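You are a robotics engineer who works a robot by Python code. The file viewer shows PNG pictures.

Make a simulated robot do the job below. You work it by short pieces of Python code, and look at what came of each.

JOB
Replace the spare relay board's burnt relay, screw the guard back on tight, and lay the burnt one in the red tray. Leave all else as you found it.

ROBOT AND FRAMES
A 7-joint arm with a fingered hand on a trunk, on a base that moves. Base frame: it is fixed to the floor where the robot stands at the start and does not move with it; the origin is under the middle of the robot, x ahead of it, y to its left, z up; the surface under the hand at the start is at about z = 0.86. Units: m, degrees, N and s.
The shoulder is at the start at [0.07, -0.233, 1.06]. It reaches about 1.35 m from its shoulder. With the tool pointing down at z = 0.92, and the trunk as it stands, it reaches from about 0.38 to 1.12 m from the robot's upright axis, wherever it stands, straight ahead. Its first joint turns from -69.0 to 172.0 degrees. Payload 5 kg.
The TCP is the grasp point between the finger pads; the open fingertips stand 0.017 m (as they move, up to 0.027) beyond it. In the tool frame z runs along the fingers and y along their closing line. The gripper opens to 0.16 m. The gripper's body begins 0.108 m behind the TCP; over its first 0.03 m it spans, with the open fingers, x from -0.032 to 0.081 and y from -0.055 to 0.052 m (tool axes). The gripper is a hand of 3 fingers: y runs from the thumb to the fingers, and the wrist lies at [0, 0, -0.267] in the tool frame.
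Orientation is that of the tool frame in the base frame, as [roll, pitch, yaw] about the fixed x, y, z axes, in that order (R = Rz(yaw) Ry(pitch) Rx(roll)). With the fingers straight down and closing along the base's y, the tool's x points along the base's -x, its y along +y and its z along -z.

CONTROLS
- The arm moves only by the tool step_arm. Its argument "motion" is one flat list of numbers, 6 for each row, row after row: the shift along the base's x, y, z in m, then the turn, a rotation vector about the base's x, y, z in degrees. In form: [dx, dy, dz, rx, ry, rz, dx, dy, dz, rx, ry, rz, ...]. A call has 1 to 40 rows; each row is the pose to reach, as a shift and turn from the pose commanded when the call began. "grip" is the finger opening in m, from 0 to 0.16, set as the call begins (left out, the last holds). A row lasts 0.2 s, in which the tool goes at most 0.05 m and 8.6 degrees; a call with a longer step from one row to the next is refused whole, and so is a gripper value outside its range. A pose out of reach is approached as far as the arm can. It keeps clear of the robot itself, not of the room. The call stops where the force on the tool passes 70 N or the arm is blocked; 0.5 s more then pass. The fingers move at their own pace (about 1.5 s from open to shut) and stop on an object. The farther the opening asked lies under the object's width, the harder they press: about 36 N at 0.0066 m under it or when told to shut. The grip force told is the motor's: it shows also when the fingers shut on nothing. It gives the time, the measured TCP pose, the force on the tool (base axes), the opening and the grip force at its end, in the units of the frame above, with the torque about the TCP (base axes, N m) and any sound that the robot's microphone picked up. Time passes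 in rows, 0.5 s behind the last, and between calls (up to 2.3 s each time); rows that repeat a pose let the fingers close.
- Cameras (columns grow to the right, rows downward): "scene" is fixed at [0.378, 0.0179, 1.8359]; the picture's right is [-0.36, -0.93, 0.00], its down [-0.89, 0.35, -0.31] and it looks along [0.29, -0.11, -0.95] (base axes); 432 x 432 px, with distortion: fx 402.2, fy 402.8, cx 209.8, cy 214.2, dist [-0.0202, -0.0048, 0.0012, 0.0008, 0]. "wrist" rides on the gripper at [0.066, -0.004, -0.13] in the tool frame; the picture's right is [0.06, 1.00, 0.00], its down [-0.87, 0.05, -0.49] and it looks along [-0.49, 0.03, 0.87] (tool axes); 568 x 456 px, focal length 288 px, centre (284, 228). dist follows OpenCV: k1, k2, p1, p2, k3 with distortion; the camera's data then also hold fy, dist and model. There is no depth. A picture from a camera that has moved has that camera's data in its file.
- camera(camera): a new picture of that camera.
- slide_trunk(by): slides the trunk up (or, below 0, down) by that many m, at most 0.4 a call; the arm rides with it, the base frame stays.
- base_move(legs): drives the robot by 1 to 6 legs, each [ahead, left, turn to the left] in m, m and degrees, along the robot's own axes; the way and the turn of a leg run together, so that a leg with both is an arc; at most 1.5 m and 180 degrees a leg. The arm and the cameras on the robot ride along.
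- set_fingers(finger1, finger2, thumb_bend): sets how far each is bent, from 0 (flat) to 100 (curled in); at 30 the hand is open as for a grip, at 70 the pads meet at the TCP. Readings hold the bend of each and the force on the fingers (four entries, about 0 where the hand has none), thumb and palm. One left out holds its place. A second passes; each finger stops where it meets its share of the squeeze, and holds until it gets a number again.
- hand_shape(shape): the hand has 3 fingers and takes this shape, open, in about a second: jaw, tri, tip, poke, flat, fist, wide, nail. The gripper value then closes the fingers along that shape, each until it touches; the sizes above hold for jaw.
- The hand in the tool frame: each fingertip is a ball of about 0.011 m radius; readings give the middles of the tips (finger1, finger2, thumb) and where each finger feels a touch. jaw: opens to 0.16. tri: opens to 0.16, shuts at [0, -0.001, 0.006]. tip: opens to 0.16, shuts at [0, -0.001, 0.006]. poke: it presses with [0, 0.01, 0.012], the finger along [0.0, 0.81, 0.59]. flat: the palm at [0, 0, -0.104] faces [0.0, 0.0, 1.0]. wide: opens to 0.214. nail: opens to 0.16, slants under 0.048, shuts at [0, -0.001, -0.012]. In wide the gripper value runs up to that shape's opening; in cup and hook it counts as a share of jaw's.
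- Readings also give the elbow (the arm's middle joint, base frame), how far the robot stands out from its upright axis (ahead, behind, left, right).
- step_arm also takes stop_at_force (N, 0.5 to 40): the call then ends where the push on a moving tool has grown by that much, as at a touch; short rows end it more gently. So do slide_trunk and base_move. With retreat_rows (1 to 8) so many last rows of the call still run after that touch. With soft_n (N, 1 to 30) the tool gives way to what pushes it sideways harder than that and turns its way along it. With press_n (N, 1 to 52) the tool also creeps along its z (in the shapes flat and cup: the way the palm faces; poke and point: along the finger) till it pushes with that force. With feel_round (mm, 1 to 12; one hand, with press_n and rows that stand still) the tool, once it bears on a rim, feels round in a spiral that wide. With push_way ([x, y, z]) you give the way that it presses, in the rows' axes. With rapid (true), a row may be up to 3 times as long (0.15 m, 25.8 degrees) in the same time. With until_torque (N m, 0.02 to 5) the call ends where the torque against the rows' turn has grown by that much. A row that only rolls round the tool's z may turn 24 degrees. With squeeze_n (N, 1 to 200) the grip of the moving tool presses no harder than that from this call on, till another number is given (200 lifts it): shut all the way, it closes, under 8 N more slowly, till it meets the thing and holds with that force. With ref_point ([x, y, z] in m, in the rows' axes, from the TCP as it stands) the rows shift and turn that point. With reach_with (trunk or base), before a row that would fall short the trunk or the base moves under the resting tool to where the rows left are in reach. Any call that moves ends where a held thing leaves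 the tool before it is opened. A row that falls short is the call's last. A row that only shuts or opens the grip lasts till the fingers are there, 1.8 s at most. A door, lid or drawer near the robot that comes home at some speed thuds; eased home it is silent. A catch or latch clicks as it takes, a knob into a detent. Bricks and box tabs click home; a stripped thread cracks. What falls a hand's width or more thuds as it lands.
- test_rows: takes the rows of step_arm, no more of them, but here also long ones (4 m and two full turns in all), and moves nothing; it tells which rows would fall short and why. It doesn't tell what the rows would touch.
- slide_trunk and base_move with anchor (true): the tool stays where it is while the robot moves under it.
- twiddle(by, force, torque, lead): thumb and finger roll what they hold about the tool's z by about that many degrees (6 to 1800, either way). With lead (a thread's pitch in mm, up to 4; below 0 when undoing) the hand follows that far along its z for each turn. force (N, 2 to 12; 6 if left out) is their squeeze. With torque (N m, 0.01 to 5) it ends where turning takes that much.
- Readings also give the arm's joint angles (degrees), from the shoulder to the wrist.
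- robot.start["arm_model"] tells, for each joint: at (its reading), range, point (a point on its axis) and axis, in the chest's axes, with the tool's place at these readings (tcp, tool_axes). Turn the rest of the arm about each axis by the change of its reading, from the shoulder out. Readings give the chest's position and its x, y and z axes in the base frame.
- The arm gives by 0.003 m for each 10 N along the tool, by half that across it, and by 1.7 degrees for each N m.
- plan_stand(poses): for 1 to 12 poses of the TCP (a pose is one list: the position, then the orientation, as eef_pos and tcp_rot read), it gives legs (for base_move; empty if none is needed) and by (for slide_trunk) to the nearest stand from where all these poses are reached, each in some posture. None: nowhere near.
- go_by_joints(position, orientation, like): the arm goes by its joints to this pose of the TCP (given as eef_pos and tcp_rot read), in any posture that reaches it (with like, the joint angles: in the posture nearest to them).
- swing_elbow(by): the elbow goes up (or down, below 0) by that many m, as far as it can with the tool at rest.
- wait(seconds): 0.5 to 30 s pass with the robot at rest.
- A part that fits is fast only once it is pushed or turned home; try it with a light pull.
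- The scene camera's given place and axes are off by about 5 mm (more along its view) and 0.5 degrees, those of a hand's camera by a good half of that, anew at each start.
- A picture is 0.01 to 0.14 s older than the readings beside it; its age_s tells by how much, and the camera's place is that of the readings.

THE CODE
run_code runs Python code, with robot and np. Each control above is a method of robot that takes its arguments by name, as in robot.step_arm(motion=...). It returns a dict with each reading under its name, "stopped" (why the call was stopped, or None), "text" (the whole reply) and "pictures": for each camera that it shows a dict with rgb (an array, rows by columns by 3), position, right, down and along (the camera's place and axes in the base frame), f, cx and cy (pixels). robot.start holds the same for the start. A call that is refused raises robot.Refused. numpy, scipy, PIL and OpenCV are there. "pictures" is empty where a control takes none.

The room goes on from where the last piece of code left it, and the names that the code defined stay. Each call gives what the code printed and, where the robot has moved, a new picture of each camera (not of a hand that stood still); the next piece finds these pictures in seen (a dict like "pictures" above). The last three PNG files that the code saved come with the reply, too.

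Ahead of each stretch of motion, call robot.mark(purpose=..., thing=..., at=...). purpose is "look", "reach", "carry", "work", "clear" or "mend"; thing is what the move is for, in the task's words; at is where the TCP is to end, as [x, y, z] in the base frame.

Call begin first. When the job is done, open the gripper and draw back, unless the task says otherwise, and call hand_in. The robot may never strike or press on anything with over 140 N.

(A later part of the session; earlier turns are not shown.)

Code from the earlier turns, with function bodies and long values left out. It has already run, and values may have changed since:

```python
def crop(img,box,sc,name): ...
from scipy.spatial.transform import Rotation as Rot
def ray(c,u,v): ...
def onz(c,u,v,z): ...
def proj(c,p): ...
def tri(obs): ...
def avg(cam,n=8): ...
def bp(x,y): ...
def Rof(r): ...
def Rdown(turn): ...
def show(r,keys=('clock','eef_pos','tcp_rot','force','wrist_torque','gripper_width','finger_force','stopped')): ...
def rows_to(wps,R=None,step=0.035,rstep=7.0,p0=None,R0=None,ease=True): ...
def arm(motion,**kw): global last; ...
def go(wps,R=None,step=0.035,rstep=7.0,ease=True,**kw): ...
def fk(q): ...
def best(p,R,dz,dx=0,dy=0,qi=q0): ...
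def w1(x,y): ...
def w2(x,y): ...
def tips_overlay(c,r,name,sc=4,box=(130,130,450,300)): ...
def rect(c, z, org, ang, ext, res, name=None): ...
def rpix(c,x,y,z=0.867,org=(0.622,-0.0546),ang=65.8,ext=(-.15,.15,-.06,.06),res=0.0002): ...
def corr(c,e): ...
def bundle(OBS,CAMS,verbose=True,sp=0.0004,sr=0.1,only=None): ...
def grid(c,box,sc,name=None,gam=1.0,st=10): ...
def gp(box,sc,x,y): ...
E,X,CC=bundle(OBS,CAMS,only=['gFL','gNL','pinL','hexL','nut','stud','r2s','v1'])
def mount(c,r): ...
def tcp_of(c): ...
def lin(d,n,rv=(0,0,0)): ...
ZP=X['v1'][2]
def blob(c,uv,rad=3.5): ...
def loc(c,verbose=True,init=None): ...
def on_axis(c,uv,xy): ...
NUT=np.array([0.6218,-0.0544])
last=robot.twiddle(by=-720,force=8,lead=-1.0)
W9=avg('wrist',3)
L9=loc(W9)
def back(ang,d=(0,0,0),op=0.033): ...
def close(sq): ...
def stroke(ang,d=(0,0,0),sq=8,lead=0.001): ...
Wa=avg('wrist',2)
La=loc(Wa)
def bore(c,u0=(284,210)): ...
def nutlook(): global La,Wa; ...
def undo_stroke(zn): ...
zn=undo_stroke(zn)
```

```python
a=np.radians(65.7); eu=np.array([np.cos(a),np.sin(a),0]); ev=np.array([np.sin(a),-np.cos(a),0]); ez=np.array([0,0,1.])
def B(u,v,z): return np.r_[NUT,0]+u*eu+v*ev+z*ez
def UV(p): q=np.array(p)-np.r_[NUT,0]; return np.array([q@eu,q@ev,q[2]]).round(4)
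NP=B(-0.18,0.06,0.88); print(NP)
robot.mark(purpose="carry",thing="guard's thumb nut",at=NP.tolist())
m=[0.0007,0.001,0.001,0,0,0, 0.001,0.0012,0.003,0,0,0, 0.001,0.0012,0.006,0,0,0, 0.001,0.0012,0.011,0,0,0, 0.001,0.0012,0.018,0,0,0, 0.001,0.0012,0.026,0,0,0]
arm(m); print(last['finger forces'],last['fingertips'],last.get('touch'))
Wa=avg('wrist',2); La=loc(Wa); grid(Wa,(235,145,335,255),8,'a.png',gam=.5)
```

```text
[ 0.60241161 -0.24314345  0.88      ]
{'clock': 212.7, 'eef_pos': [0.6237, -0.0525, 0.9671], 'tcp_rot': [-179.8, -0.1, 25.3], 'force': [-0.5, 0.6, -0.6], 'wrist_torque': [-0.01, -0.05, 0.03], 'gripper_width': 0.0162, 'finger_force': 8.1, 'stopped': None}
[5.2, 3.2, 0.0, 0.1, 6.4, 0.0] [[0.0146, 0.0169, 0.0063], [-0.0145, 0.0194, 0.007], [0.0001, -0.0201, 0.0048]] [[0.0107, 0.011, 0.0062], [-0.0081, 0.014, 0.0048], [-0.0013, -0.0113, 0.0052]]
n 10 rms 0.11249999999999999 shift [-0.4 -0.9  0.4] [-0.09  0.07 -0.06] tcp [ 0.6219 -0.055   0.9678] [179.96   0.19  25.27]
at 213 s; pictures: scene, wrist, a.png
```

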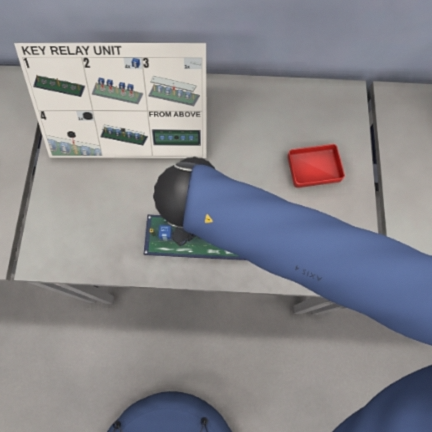

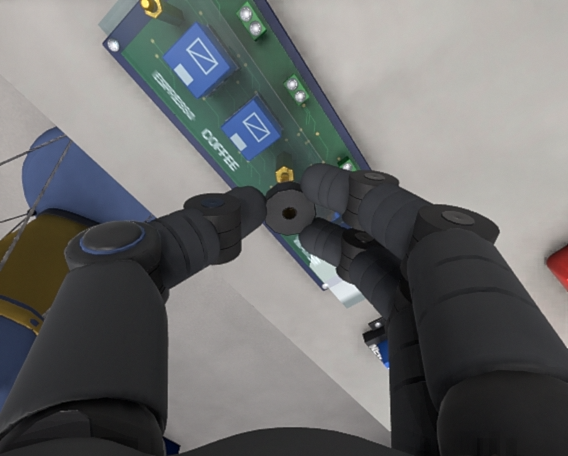

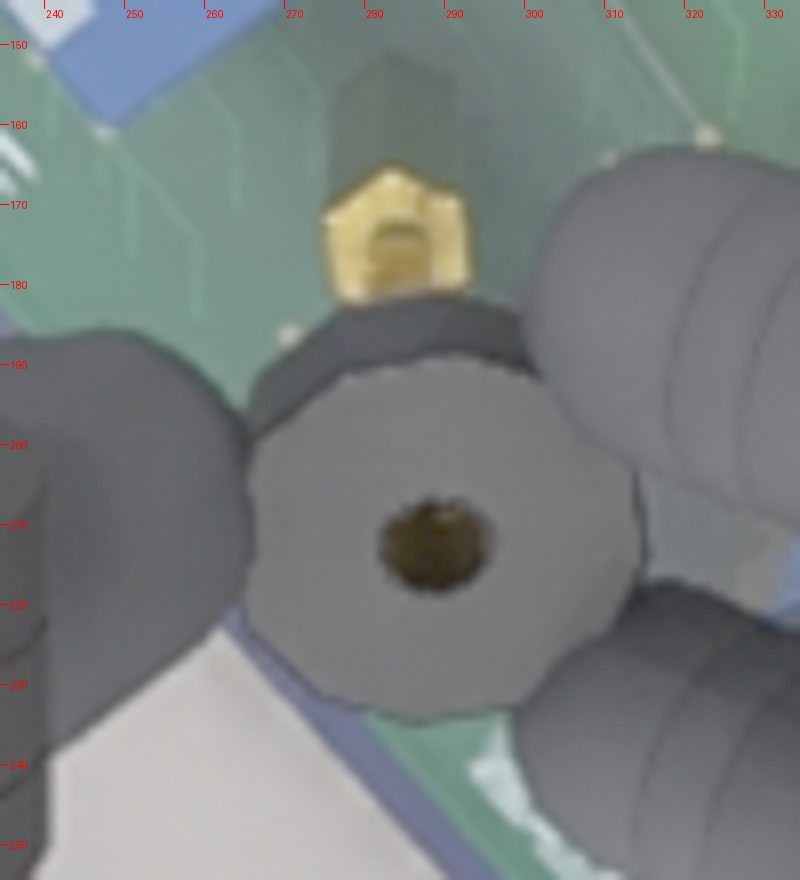

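```python
m=rows_to([B(-0.18,0.06,0.96),B(-0.18,0.06,0.895)],Rdown(65.7),step=0.03,rstep=8)
t=robot.test_rows(motion=m); print(t['text'])
if 'would fall short' not in t['text']:
    arm(m); print(last['finger forces'],last['joint angles'])
    Wn=avg('wrist',4); grid(Wn,(235,145,335,255),8,'a.png',gam=.5)
```

```text
every row is in reach
fingertips at the last pose, as now bent (base frame): [[0.579, -0.249, 0.888], [0.589, -0.221, 0.888], [0.619, -0.251, 0.889]]
{'clock': 217.4, 'eef_pos': [0.6015, -0.2437, 0.8926], 'tcp_rot': [179.6, 0.0, -114.2], 'force': [-0.1, 0.1, 0.1], 'wrist_torque': [-0.01, 0.0, -0.01], 'gripper_width': 0.0164, 'finger_force': 7.9, 'stopped': None}
[4.9, 3.7, 0.1, 0.1, 6.6, 0.0] [-15.6, 124.6, 11.9, 113.0, -70.1, 27.6, -29.4]
at 217 s; pictures: scene, wrist, a.png
```

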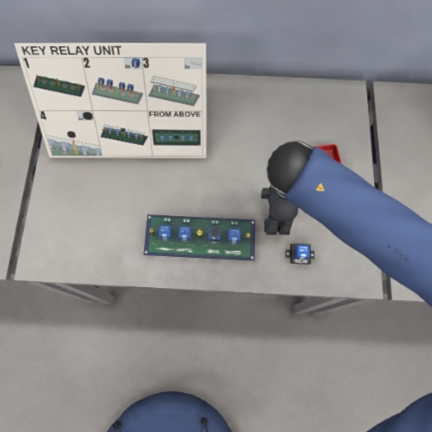

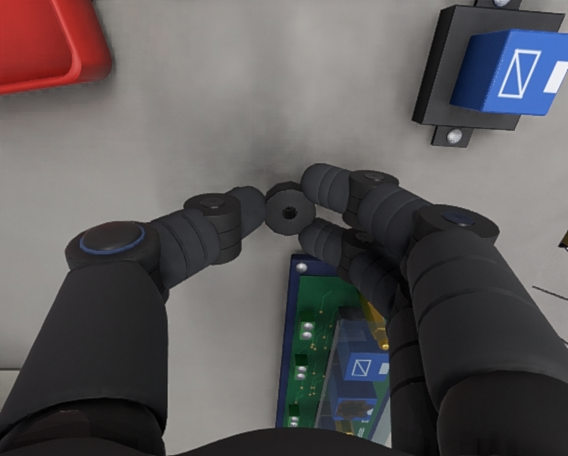

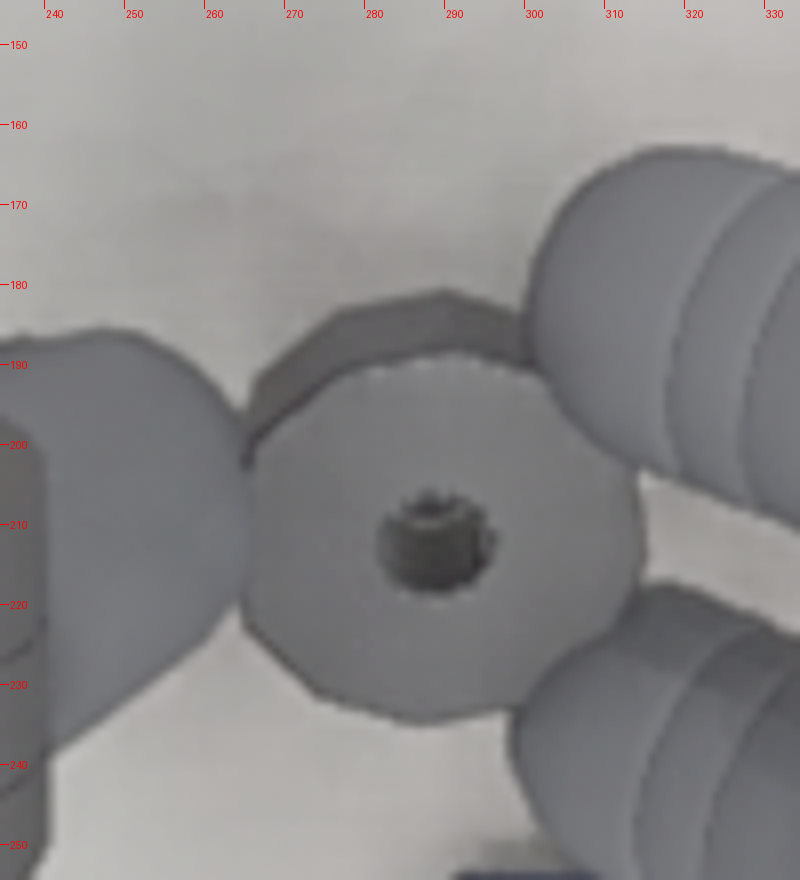

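```python
arm(lin([0,0,-0.02],8),stop_at_force=3); print(last['finger forces'],last['fingertips'],last.get('touch'))
Wn2=avg('wrist',4); grid(Wn2,(235,145,335,255),8,'a.png',gam=.5)
```

```text
{'clock': 219.5, 'eef_pos': [0.6003, -0.2424, 0.8794], 'tcp_rot': [179.7, 0.0, -114.1], 'force': [0.0, -0.4, 0.0], 'wrist_torque': [-0.02, 0.0, -0.01], 'gripper_width': 0.0173, 'finger_force': 7.9, 'stopped': "stopped in row 8: the force on the tool changed by as much as was asked; the commanded pose now lies on the row's line, as far along as the tool got"}
[5.4, 3.4, 0.0, 0.0, 6.8, 0.0] [[0.0151, 0.0172, 0.0066], [-0.0145, 0.0194, 0.007], [0.0001, -0.0201, 0.0048]] [[0.0106, 0.0111, 0.0059], [-0.0077, 0.0153, 0.0053], [-0.0011, -0.0118, 0.0063]]
at 220 s; pictures: scene, wrist, a.png
```

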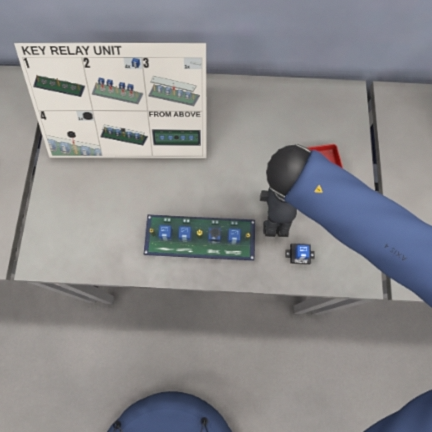

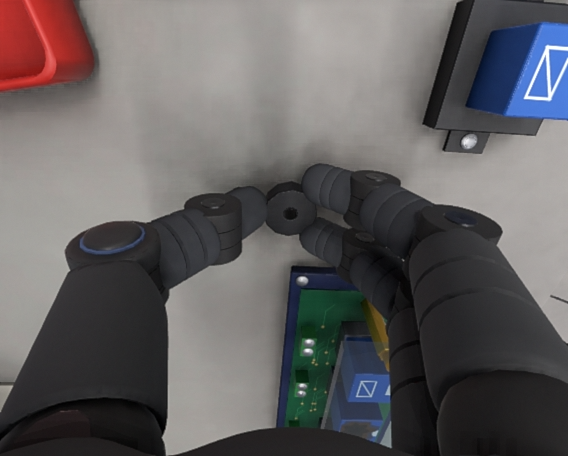

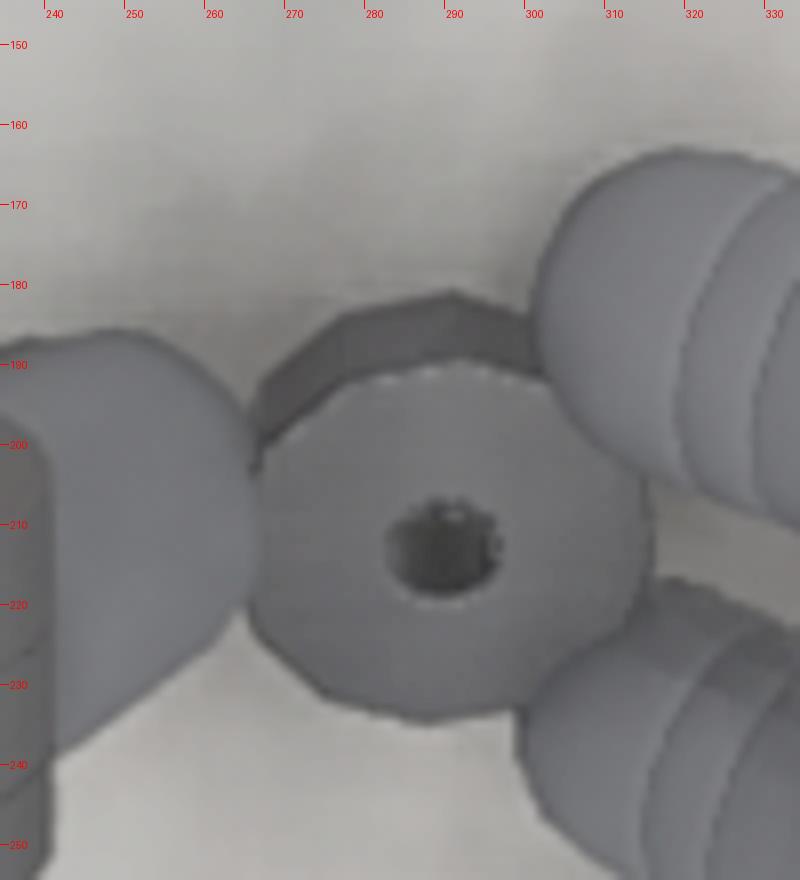

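```python
grid(Wn2,(270,255,400,435),7,'a.png',gam=.6)
grid(Wn,(400,0,568,160),7,'b.png',gam=.7)
grid(W9,(420,0,540,90),9,'c.png',gam=.8)
```

```text
at 220 s; pictures: a.png, b.png, c.png
```

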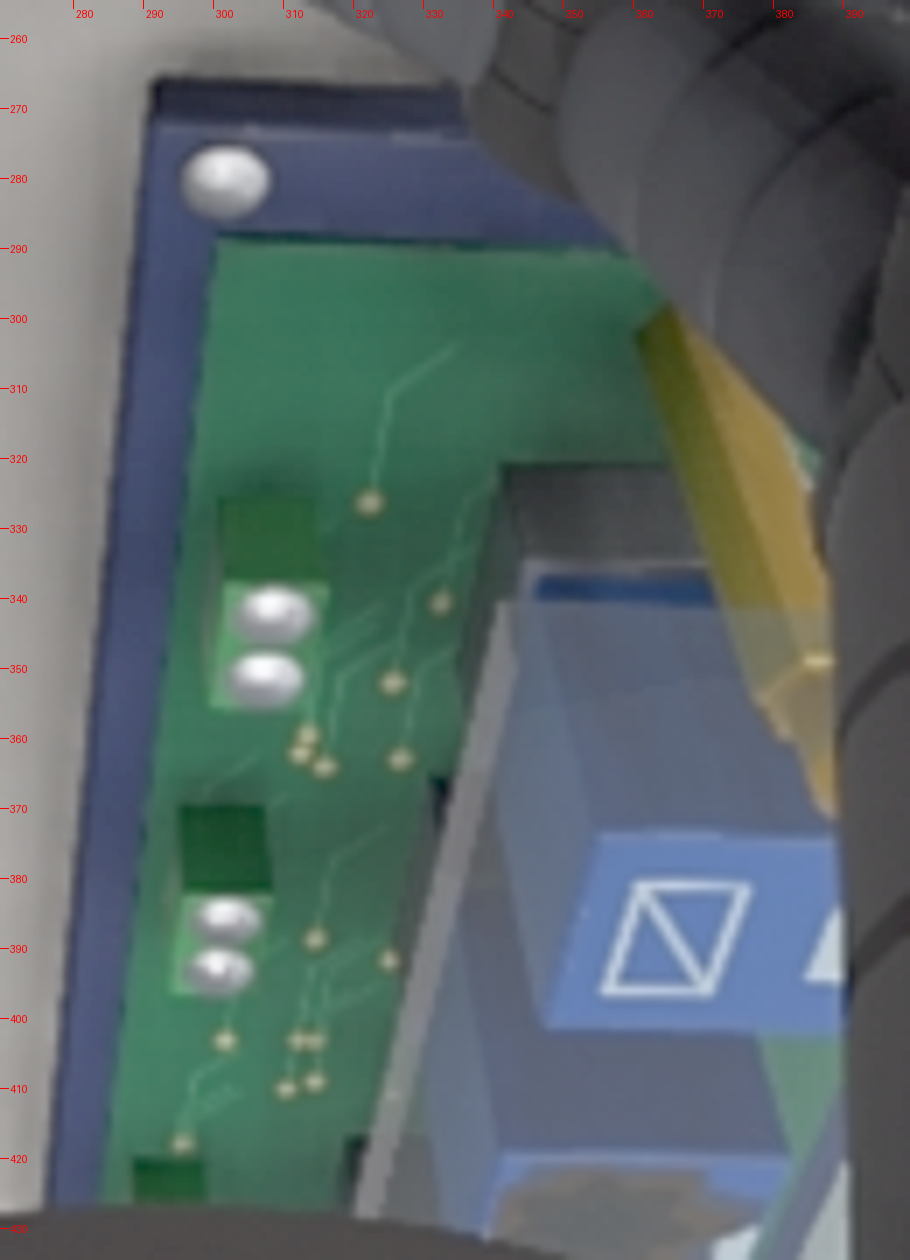

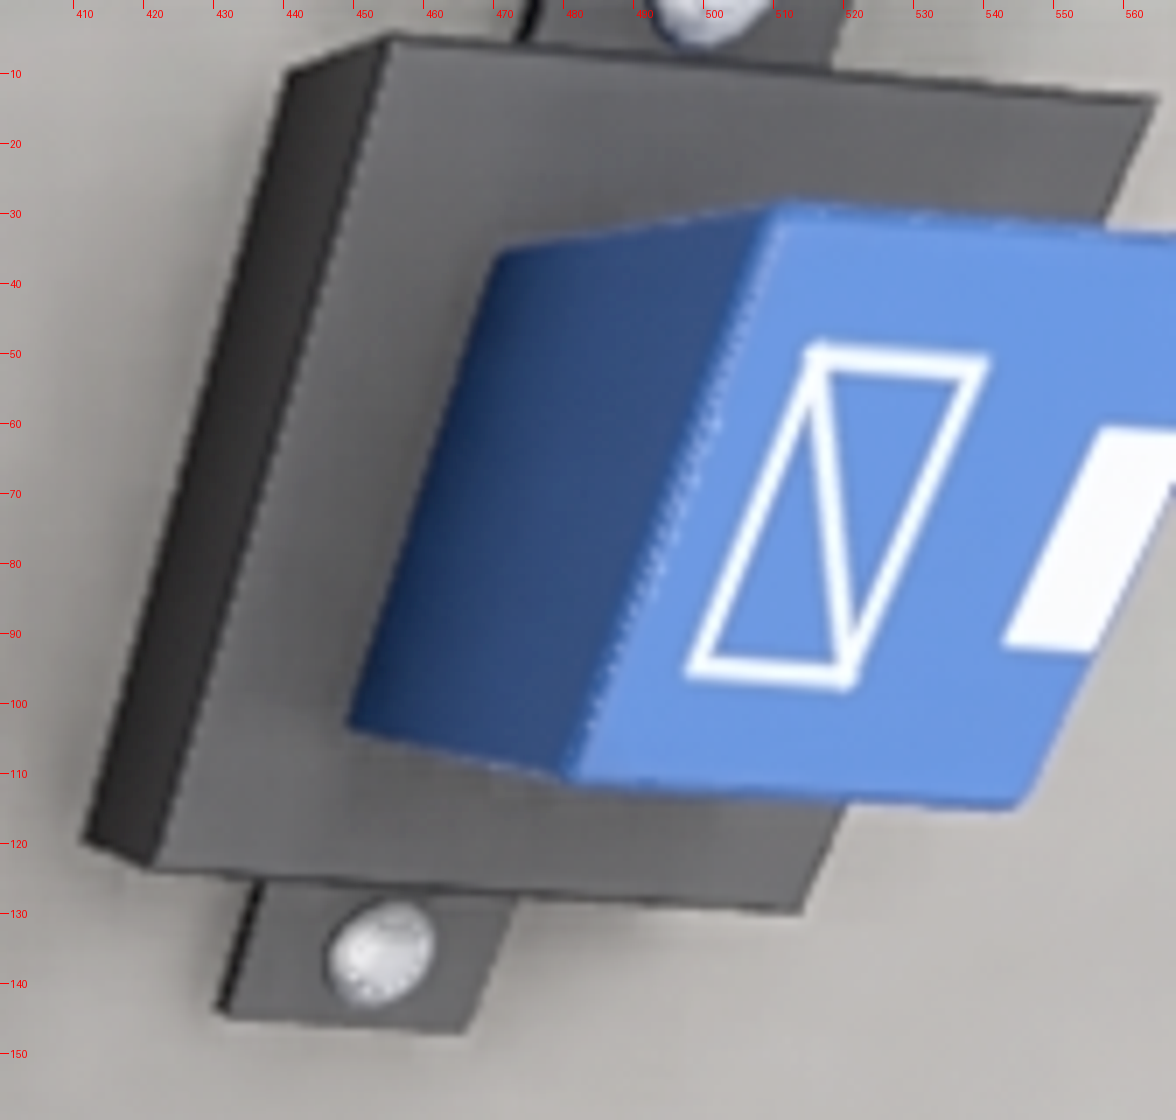

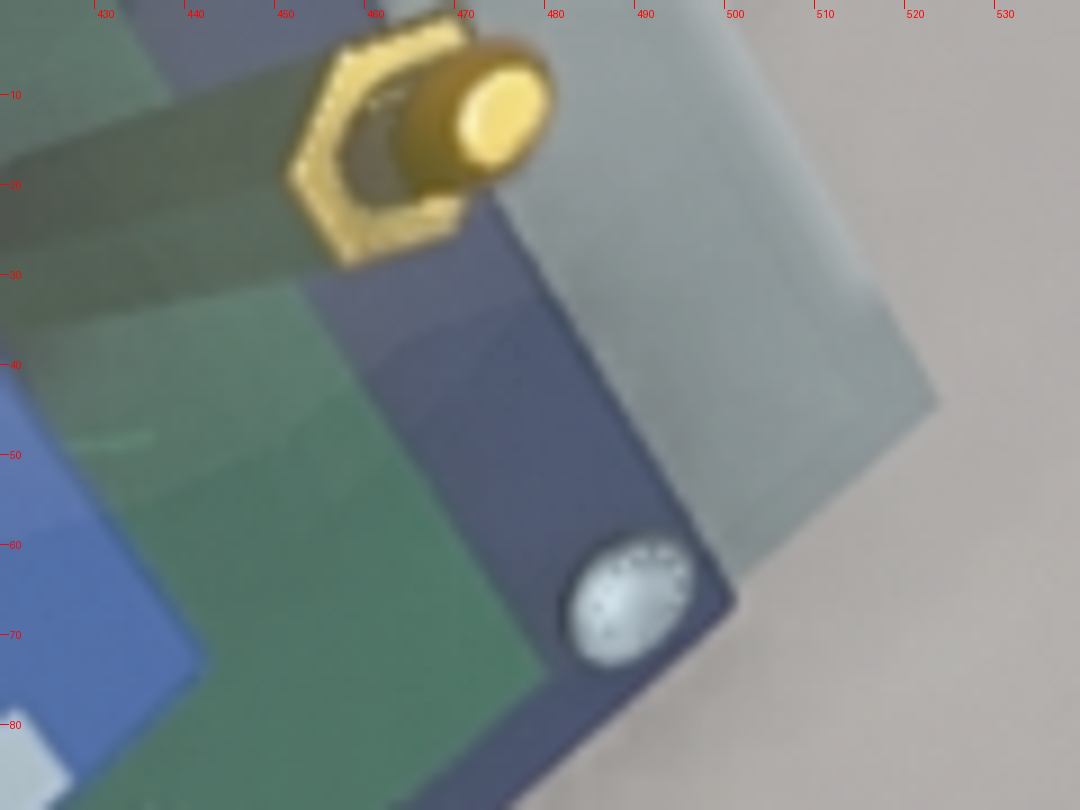

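```python
Ln2=loc(Wn2); Ln=loc(Wn)
print('guard corner bottom',UV(onz(Ln2,*gp((270,255),7,499,601),0.912)),'top',UV(onz(Ln2,*gp((270,255),7,517,648),0.9157)))
print('guard NR',UV(onz(L9,*gp((420,0),9,940,402),0.9157)),'pinR',UV(onz(L9,*gp((420,0),9,503,117),0.9185)))
for n in ('gFL','gNL','pinL','hexL','sLF','sLN','sRF'): print(n,UV(X[n]))
for z in (0.860,0.862,0.864): print('base bottom',UV(onz(Ln2,*gp((270,255),7,152,79),z)))
for z in (0.868,0.870): print('base top',UV(onz(Ln2,*gp((270,255),7,152,120),z)))
print('pcb',UV(onz(Ln2,*gp((270,255),7,218,240),ZP)))
qn=np.array(last['joint angles'])
for p in (B(0.253,0,0.88),B(0.253,0,0.94),B(0.2,0,0.95)):
    print(p.round(3),best(p,Rdown(65.7),0,0,0.332,qi=qn))
print(best(B(-0.105,0.171,0.88),Rdown(-24.3),0,0,0.332,qi=qn))
m=rows_to([B(-0.18,0.06,0.96),B(0,0,0.96),B(0.253,0,0.95),B(0.253,0,0.88)],Rdown(65.7))
print(robot.test_rows(motion=m)['text'])
```

```text
n 9 rms 0.198 shift [-1.3 -0.5  0.3] [0.06 0.01 0.03] tcp [ 0.5998 -0.2425  0.8798] [ 1.7946e+02  1.1000e-01 -1.1406e+02]
n 9 rms 0.198 shift [-0.7  1.2  0.6] [0.08 0.02 0.1 ] tcp [ 0.5999 -0.243   0.8937] [ 1.7944e+02  1.4000e-01 -1.1416e+02]
guard corner bottom [-0.1274  0.0267  0.912 ] top [-0.1271  0.0261  0.9157]
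guard NR [-0.1255 -0.0281  0.9157] pinR [-0.1153 -0.001   0.9185]
gFL [0.1256 0.0273 0.9157]
gNL [ 0.1253 -0.0263  0.9163]
pinL [1.156e-01 4.000e-04 9.176e-01]
hexL [1.153e-01 4.000e-04 9.102e-01]
sLF [0.1294 0.0449 0.8709]
sLN [ 0.1307 -0.0448  0.8697]
sRF [-0.1309  0.0443  0.8688]
base bottom [-0.1335  0.0505  0.86  ]
base bottom [-0.135   0.0507  0.862 ]
base bottom [-0.1365  0.0508  0.864 ]
base top [-0.135   0.0508  0.868 ]
base top [-0.1366  0.051   0.87  ]
pcb [-0.1245  0.0442  0.8715]
[0.726 0.176 0.88 ] (array([-63., 145.,  73., 107., -82.,  21.,   5.,   2.]), np.float64(0.0))
[0.726 0.176 0.94 ] (array([-57., 146.,  71., 106., -83.,  26.,   3.,   1.]), np.float64(0.0))
[0.704 0.128 0.95 ] (array([-50., 143.,  64., 110., -80.,  29.,   2.,   4.]), np.float64(0.0))
(array([-36., 131.,  26.,  97., -68.,  30.,  59.,  16.]), np.float64(0.0))
every row is in reach
fingertips at the last pose, as now bent (base frame): [[0.704, 0.17, 0.873], [0.715, 0.198, 0.873], [0.744, 0.168, 0.874]]
at 220 s; pictures: scene, wrist
```

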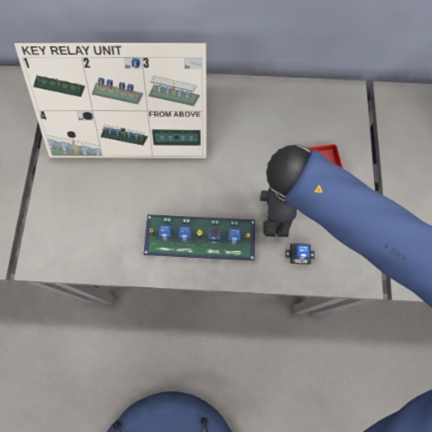

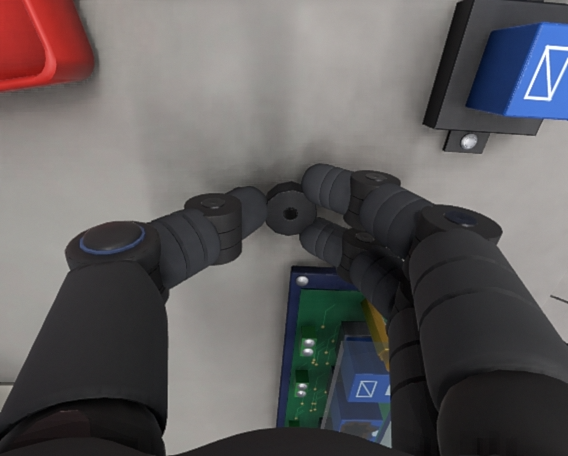

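```python
robot.mark(purpose="clear",thing="guard's thumb nut",at=B(-0.18,0.06,0.93).tolist())
m=[0,0,0,0,0,0]*3+rows_to([B(-0.18,0.06,0.915)],step=0.02)
arm(m,grip=0.07)
Wn3=avg('wrist',3); rn3=last; grid(Wn3,(235,130,335,240),8,'a.png',gam=.6)
robot.mark(purpose="reach",thing="guard",at=B(0,0,0.919).tolist())
go([B(-0.17,0.056,0.965),B(-0.02,0,0.965),B(0,-0.0005,0.94)],Rdown(65.7),step=0.03)
Wg=avg('wrist',3); Lg=loc(Wg); print(UV(Lg['tcp']),last['fingertips'])
rect(Lg,0.9157,NUT,65.7,(-.15,.15,-.06,.06),0.0002,'b.png');
```

```text
{'clock': 222.2, 'eef_pos': [0.6028, -0.2431, 0.9152], 'tcp_rot': [179.7, 0.0, -114.1], 'force': [0.5, -0.3, 1.0], 'wrist_torque': [0.01, 0.05, 0.0], 'gripper_width': 0.0697, 'finger_force': 0.1, 'stopped': None}
{'clock': 224.6, 'eef_pos': [0.6216, -0.0544, 0.9377], 'tcp_rot': [-179.8, 0.1, -114.6], 'force': [-0.2, 0.0, -0.3], 'wrist_torque': [0.01, 0.01, -0.01], 'gripper_width': 0.0697, 'finger_force': 0.0, 'stopped': None}
n 24 rms 0.075 shift [-0.9 -0.4 -0. ] [-0.04  0.06  0.02] tcp [ 0.6209 -0.0537  0.9382] [-1.7993e+02  1.7000e-01 -1.1465e+02]
[ 3.000e-04 -1.100e-03  9.382e-01] [[0.0151, 0.0448, 0.0059], [-0.015, 0.0441, 0.0061], [-0.001, -0.0472, 0.0046]]
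at 225 s; pictures: scene, wrist, a.png, b.png
```

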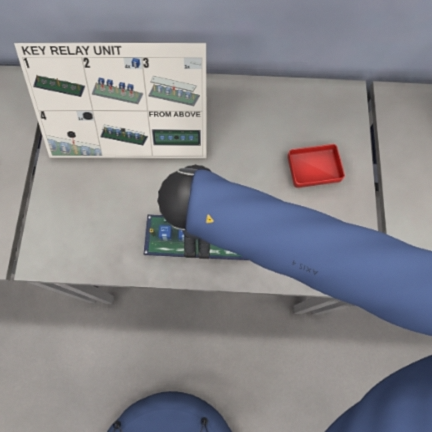

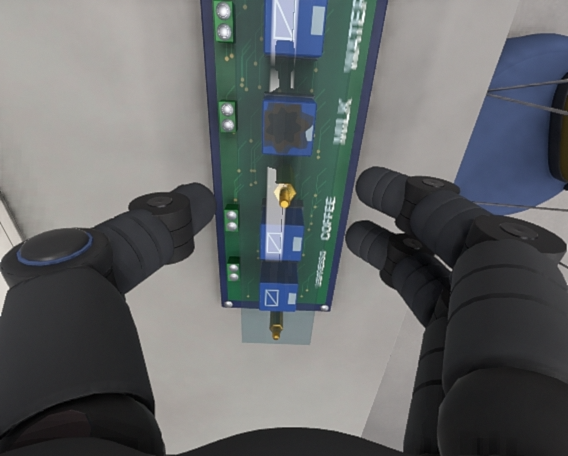

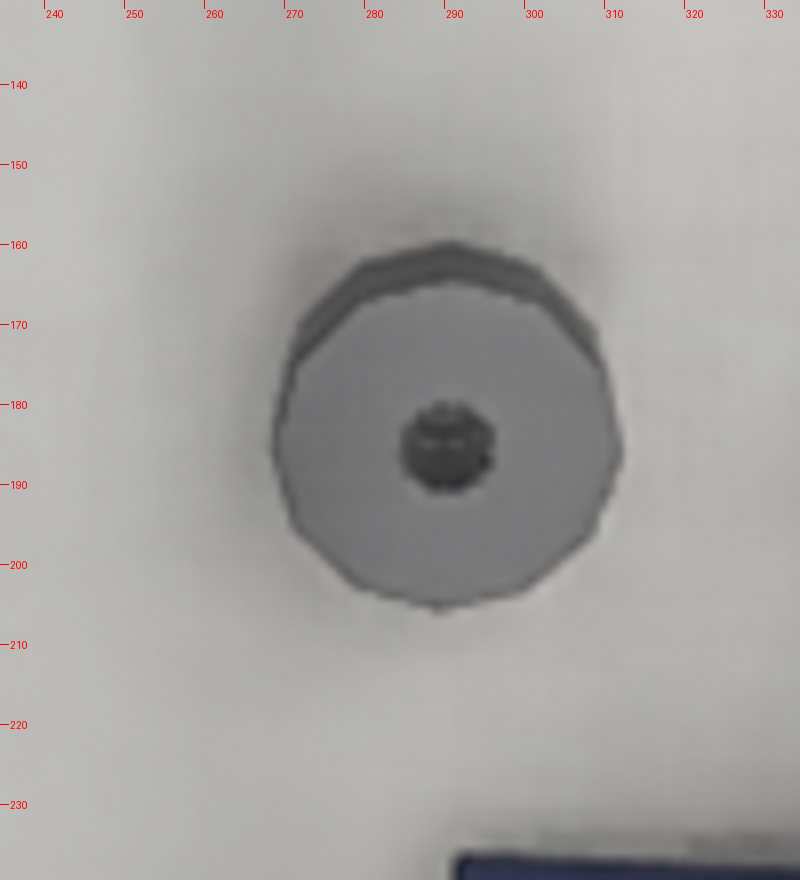

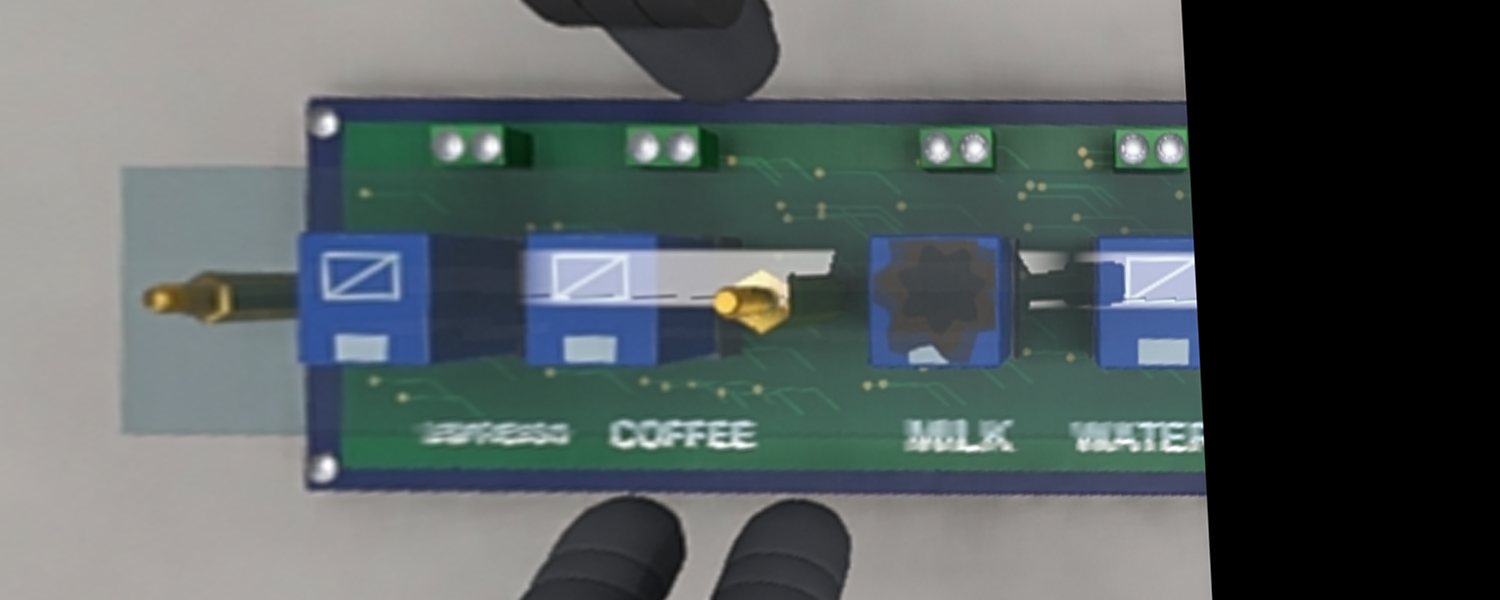

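```python
arm([0,0,-0.006,0,0,0, 0,0,-0.013,0,0,0, 0,0,-0.018,0,0,0, 0,0,-0.0198,0,0,0],grip=0.064)
Wg=avg('wrist',2); Lg=loc(Wg); print(UV(Lg['tcp']))
dz=float(np.clip(0.9188-Lg['tcp'][2],-0.002,0.002)); print(dz)
arm([0,0,dz,0,0,0]*3,grip=0.0,squeeze_n=12); print(last['finger forces'],last['fingertips'],last.get('touch'))
Wg1=avg('wrist',3); Lg1=loc(Wg1); print(UV(Lg1['tcp'])); rg1=last
rect(Lg1,0.9157,NUT,65.7,(-.15,.15,-.06,.06),0.0002,'b.png');
```

```text
{'clock': 225.7, 'eef_pos': [0.6209, -0.0542, 0.918], 'tcp_rot': [-179.9, 0.1, -114.6], 'force': [-0.7, 0.2, 0.3], 'wrist_torque': [0.03, -0.02, -0.02], 'gripper_width': 0.0643, 'finger_force': 0.1, 'stopped': None}
n 23 rms 0.0795 shift [ 0.9 -0.7  1.1] [ 0.13 -0.05  0.  ] tcp [ 0.6204 -0.0546  0.919 ] [-179.95    0.34 -114.64]
[-8.00e-04 -1.20e-03  9.19e-01]
-0.00015089442825066968
{'clock': 227.3, 'eef_pos': [0.621, -0.055, 0.9176], 'tcp_rot': [-179.8, 0.2, -114.6], 'force': [0.2, 0.1, -0.2], 'wrist_torque': [0.01, 0.01, 0.01], 'gripper_width': 0.0492, 'finger_force': 11.5, 'stopped': None}
[5.4, 5.4, 0.0, 0.0, 10.8, 0.0] [[0.0146, 0.0345, 0.0056], [-0.0148, 0.036, 0.0066], [-0.0003, -0.0366, 0.0053]] [[0.0146, 0.027, 0.0062], [-0.0153, 0.0268, 0.006], [0.0005, -0.0277, 0.0053]]
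n 22 rms 0.0975 shift [ 0.8 -0.3  0.9] [ 0.   -0.03 -0.09] tcp [ 0.6206 -0.0551  0.9186] [-179.93    0.29 -114.64]
[-1.200e-03 -8.000e-04  9.186e-01]
at 227 s; pictures: scene, wrist, b.png
```

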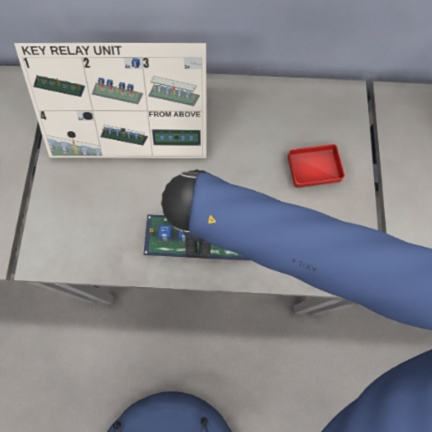

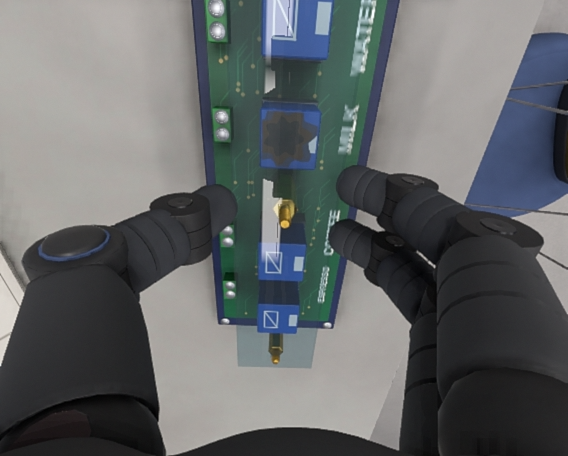

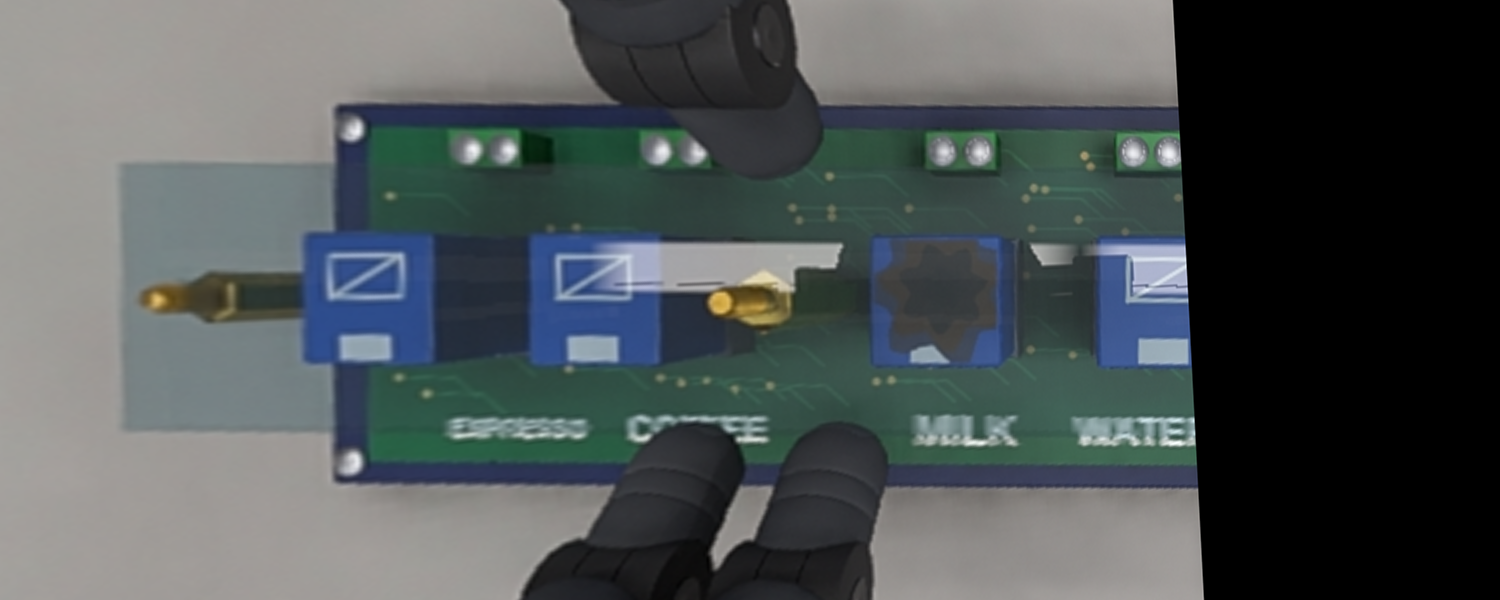

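```python
robot.mark(purpose="carry",thing="guard",at=B(0.253,0,0.88).tolist())
m=[]
for z in (0.001,0.003,0.006,0.009,0.013,0.018,0.024,0.03): m+=[0,0,z,0,0,0]
arm(m,stop_at_force=8); print(last['finger forces'],last['fingertips'],last.get('touch'))
Wg2=avg('wrist',3); Lg2=loc(Wg2); print(UV(Lg2['tcp'])); rg2=last
zg=0.9157+Lg2['tcp'][2]-Lg1['tcp'][2]
rect(Lg2,zg,NUT,65.7,(-.15,.15,-.06,.06),0.0002,'b.png');
```

```text
{'clock': 229.4, 'eef_pos': [0.622, -0.0538, 0.9481], 'tcp_rot': [-179.8, 0.2, -114.6], 'force': [0.0, 1.2, -1.8], 'wrist_torque': [-0.01, 0.01, 0.04], 'gripper_width': 0.0492, 'finger_force': 12.0, 'stopped': None}
[5.6, 5.7, 0.0, 0.0, 11.2, 0.1] [[0.0146, 0.0345, 0.0056], [-0.0151, 0.0345, 0.006], [-0.0003, -0.0366, 0.0053]] [[0.015, 0.0263, 0.006], [-0.0152, 0.0273, 0.0068], [-0.0002, -0.0271, 0.0049]]
n 23 rms 0.078 shift [0.3 0.3 0.1] [-0.04  0.01  0.04] tcp [ 0.6205 -0.0545  0.9491] [-179.91    0.3  -114.62]
[-6.000e-04 -1.100e-03  9.491e-01]
at 229 s; pictures: scene, wrist, b.png
```

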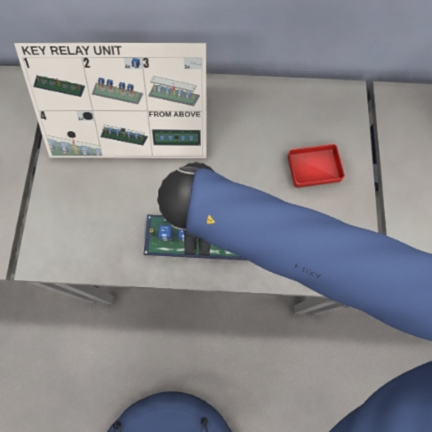

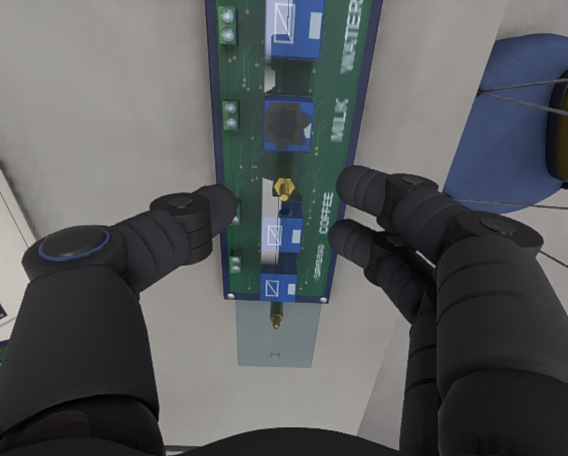

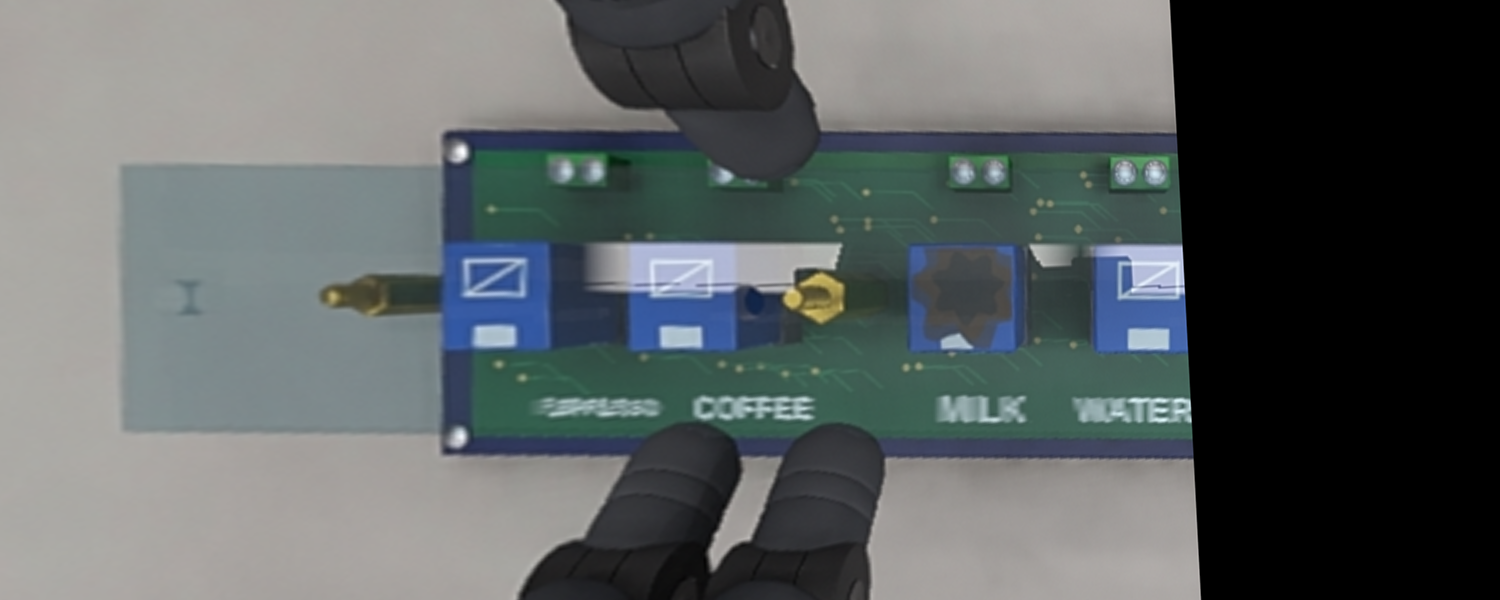

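```python
Rg=Rot.from_rotvec(-ev*np.radians(1.4))*Rdown(65.4)
m=rows_to([B(0.2535,0.001,0.951),B(0.2535,0.001,0.925)],Rg,step=0.03)
t=robot.test_rows(motion=m); print(t['text'])
if 'would fall short' not in t['text']:
    arm(m); print(UV(last['eef_pos']),last['joint angles'],last['finger forces'])
    Wg3=avg('wrist',3); Sg=avg('scene',6); print(UV(tcp_of(Wg3)[0])); grid(Sg,(20,180,200,280),7,'a.png')
```

```text
every row is in reach
fingertips at the last pose, as now bent (base frame): [[0.688, 0.176, 0.92], [0.7, 0.204, 0.919], [0.759, 0.161, 0.921]]
{'clock': 232.1, 'eef_pos': [0.7221, 0.1692, 0.9437], 'tcp_rot': [179.9, -1.1, -114.6], 'force': [-0.3, 1.0, -1.0], 'wrist_torque': [0.03, 0.03, -0.03], 'gripper_width': 0.0491, 'finger_force': 12.0, 'stopped': None}
[ 2.451e-01 -6.000e-04  9.437e-01] [-54.6, 146.8, 69.9, 106.1, -83.6, 28.0, 3.7] [5.5, 5.5, 0.0, 0.1, 10.9, 0.0]
[ 2.453e-01 -5.000e-04  9.433e-01]
at 232 s; pictures: scene, wrist, a.png
```

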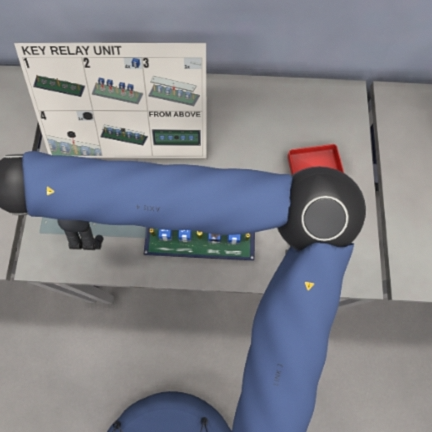

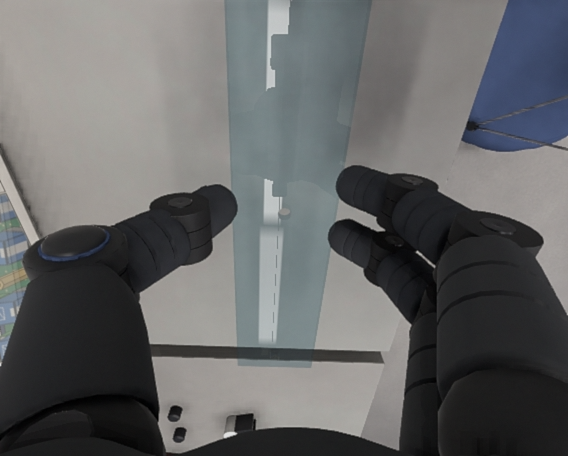

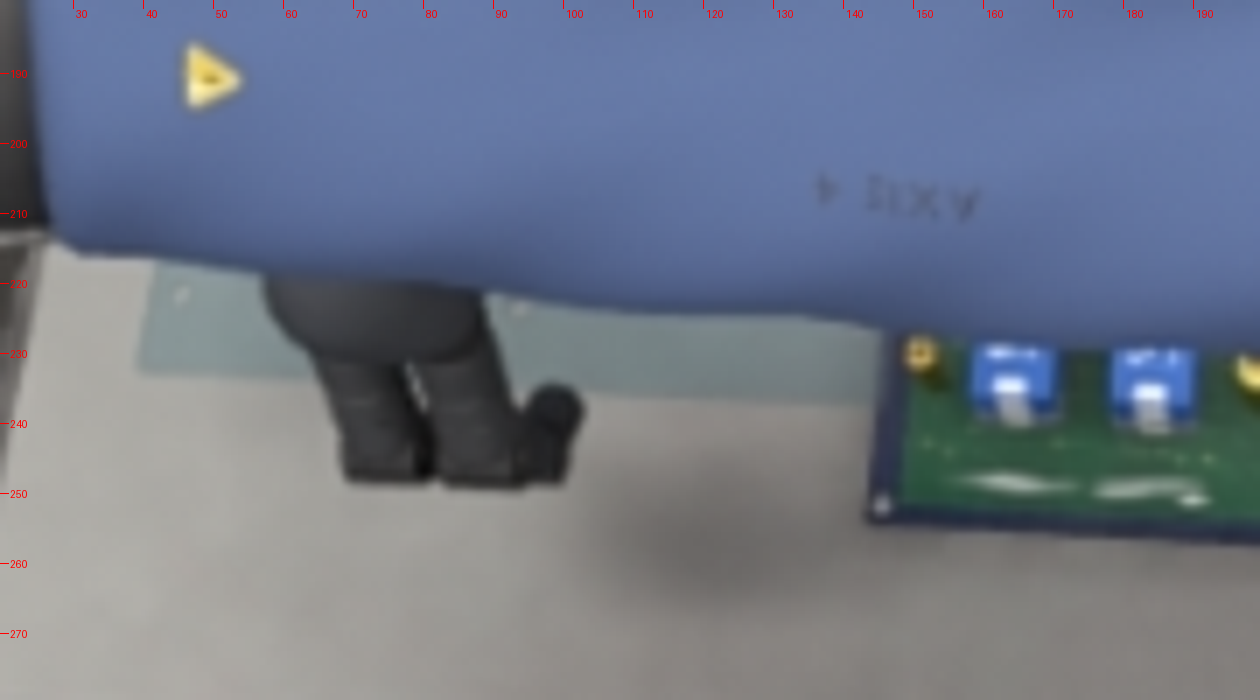

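```python
print(last['text'])
m=rows_to([B(0.2525,0.001,0.93),B(0.2525,0.001,0.88)],Rg,step=0.012)
print(robot.test_rows(motion=m)['text'])
```

```text
clock: 232.1
eef_pos: [0.7221, 0.1692, 0.9437]
tcp_rot: [179.9, -1.1, -114.6]
force: [-0.3, 1.0, -1.0]
wrist_torque: [0.03, 0.03, -0.03]
gripper_width: 0.0491
finger_force: 12.0
shape: tip
bend: [58.0, 58.0, 58.0]
finger forces: [5.5, 5.5, 0.0, 0.1, 10.9, 0.0]
fingertips: [[0.0146, 0.0345, 0.0056], [-0.0151, 0.0345, 0.006], [-0.0003, -0.0366, 0.0053]]
touch: [[0.0148, 0.0272, 0.0066], [-0.0151, 0.0275, 0.0062], [0.0001, -0.0267, 0.0049]]
joint angles: [-54.6, 146.8, 69.9, 106.1, -83.6, 28.0, 3.7]
elbow: [0.4779, -0.1767, 1.3305]
out of reach, approached as far as the arm can: row 11 (row 11: joint 2, 5 at its end (1 is at the shoulder); short by 0.009 m and 1.0 degrees)
joints allow a turn about the tool's z of: [160.0, -170.0]
trunk travel left (down, up): [-0.447, 0.493]
robot x, y, heading: [0.0015, 0.3334, 0.2]
stands out: [0.807, 0.28, 0.28, 0.605]
chest position: [0.0051, 0.3286, 1.058]
chest axes: [[1.0, 0.0011, -0.0044], [-0.0011, 1.0, 0.0035], [0.0044, -0.0035, 1.0]]
every row is in reach
fingertips at the last pose, as now bent (base frame): [[0.689, 0.175, 0.874], [0.702, 0.202, 0.874], [0.76, 0.159, 0.875]]
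at 232 s; pictures: scene, wrist
```

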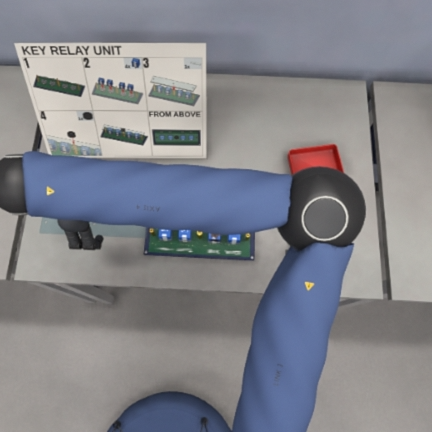

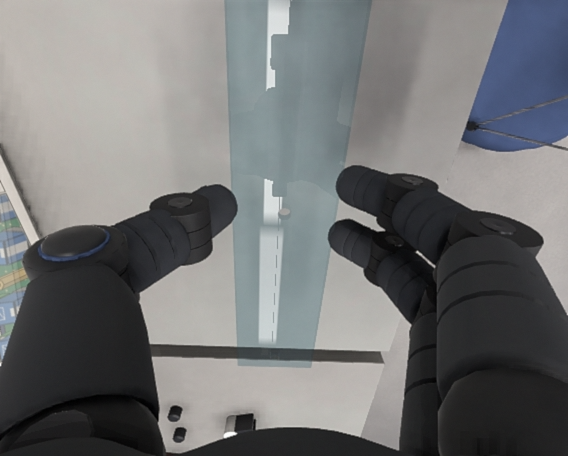

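```python
for dy in (0.40,0.43):
    print(dy,[best(p,R,0,0,dy,qi=np.array(last['joint angles']))[0][7] for p,R in ((B(0.253,0,0.88),Rg),(B(0.253,0,0.95),Rg),(B(0,0,.93),Rdown(65.4)),([0.496,-0.266,0.9],Rdown(68)),([0.685,-0.40,0.89],Rdown(65.4)),([0.685,-0.40,0.96],Rdown(65.4)))])
robot.mark(purpose="carry",thing="guard",at=B(0.253,0,0.88).tolist())
last=robot.base_move(legs=[[0,0.10,0]],anchor=True); print(last['text']); print(UV(last['eef_pos']))
```

```text
0.4 [np.float64(5.0), np.float64(4.0), np.float64(16.0), np.float64(20.0), np.float64(19.0), np.float64(15.0)]
0.43 [np.float64(7.0), np.float64(5.0), np.float64(17.0), np.float64(20.0), np.float64(19.0), np.float64(15.0)]
clock: 234.7
eef_pos: [0.7235, 0.1707, 0.9433]
tcp_rot: [179.9, -1.1, -114.6]
force: [-0.8, -0.2, -0.6]
wrist_torque: [-0.02, 0.01, 0.02]
gripper_width: 0.0491
finger_force: 11.6
shape: tip
bend: [58.0, 58.0, 58.0]
finger forces: [5.4, 5.5, 0.0, 0.0, 10.9, 0.0]
fingertips: [[0.0146, 0.0345, 0.0056], [-0.0151, 0.0345, 0.006], [-0.0003, -0.0366, 0.0053]]
touch: [[0.0154, 0.027, 0.006], [-0.0151, 0.0273, 0.0064], [-0.0001, -0.0274, 0.0048]]
joint angles: [-50.9, 139.5, 64.0, 106.7, -84.1, 27.6, -4.7]
elbow: [0.4287, -0.1384, 1.3287]
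trunk travel left (down, up): [-0.448, 0.492]
robot x, y, heading: [0.0021, 0.4315, 0.3]
stands out: [0.807, 0.28, 0.28, 0.672]
chest position: [0.0047, 0.4281, 1.0581]
chest axes: [[1.0, 0.0027, -0.0043], [-0.0027, 1.0, 0.0036], [0.0043, -0.0036, 1.0]]
[2.470e-01 1.000e-04 9.433e-01]
at 235 s; pictures: scene, wrist
```

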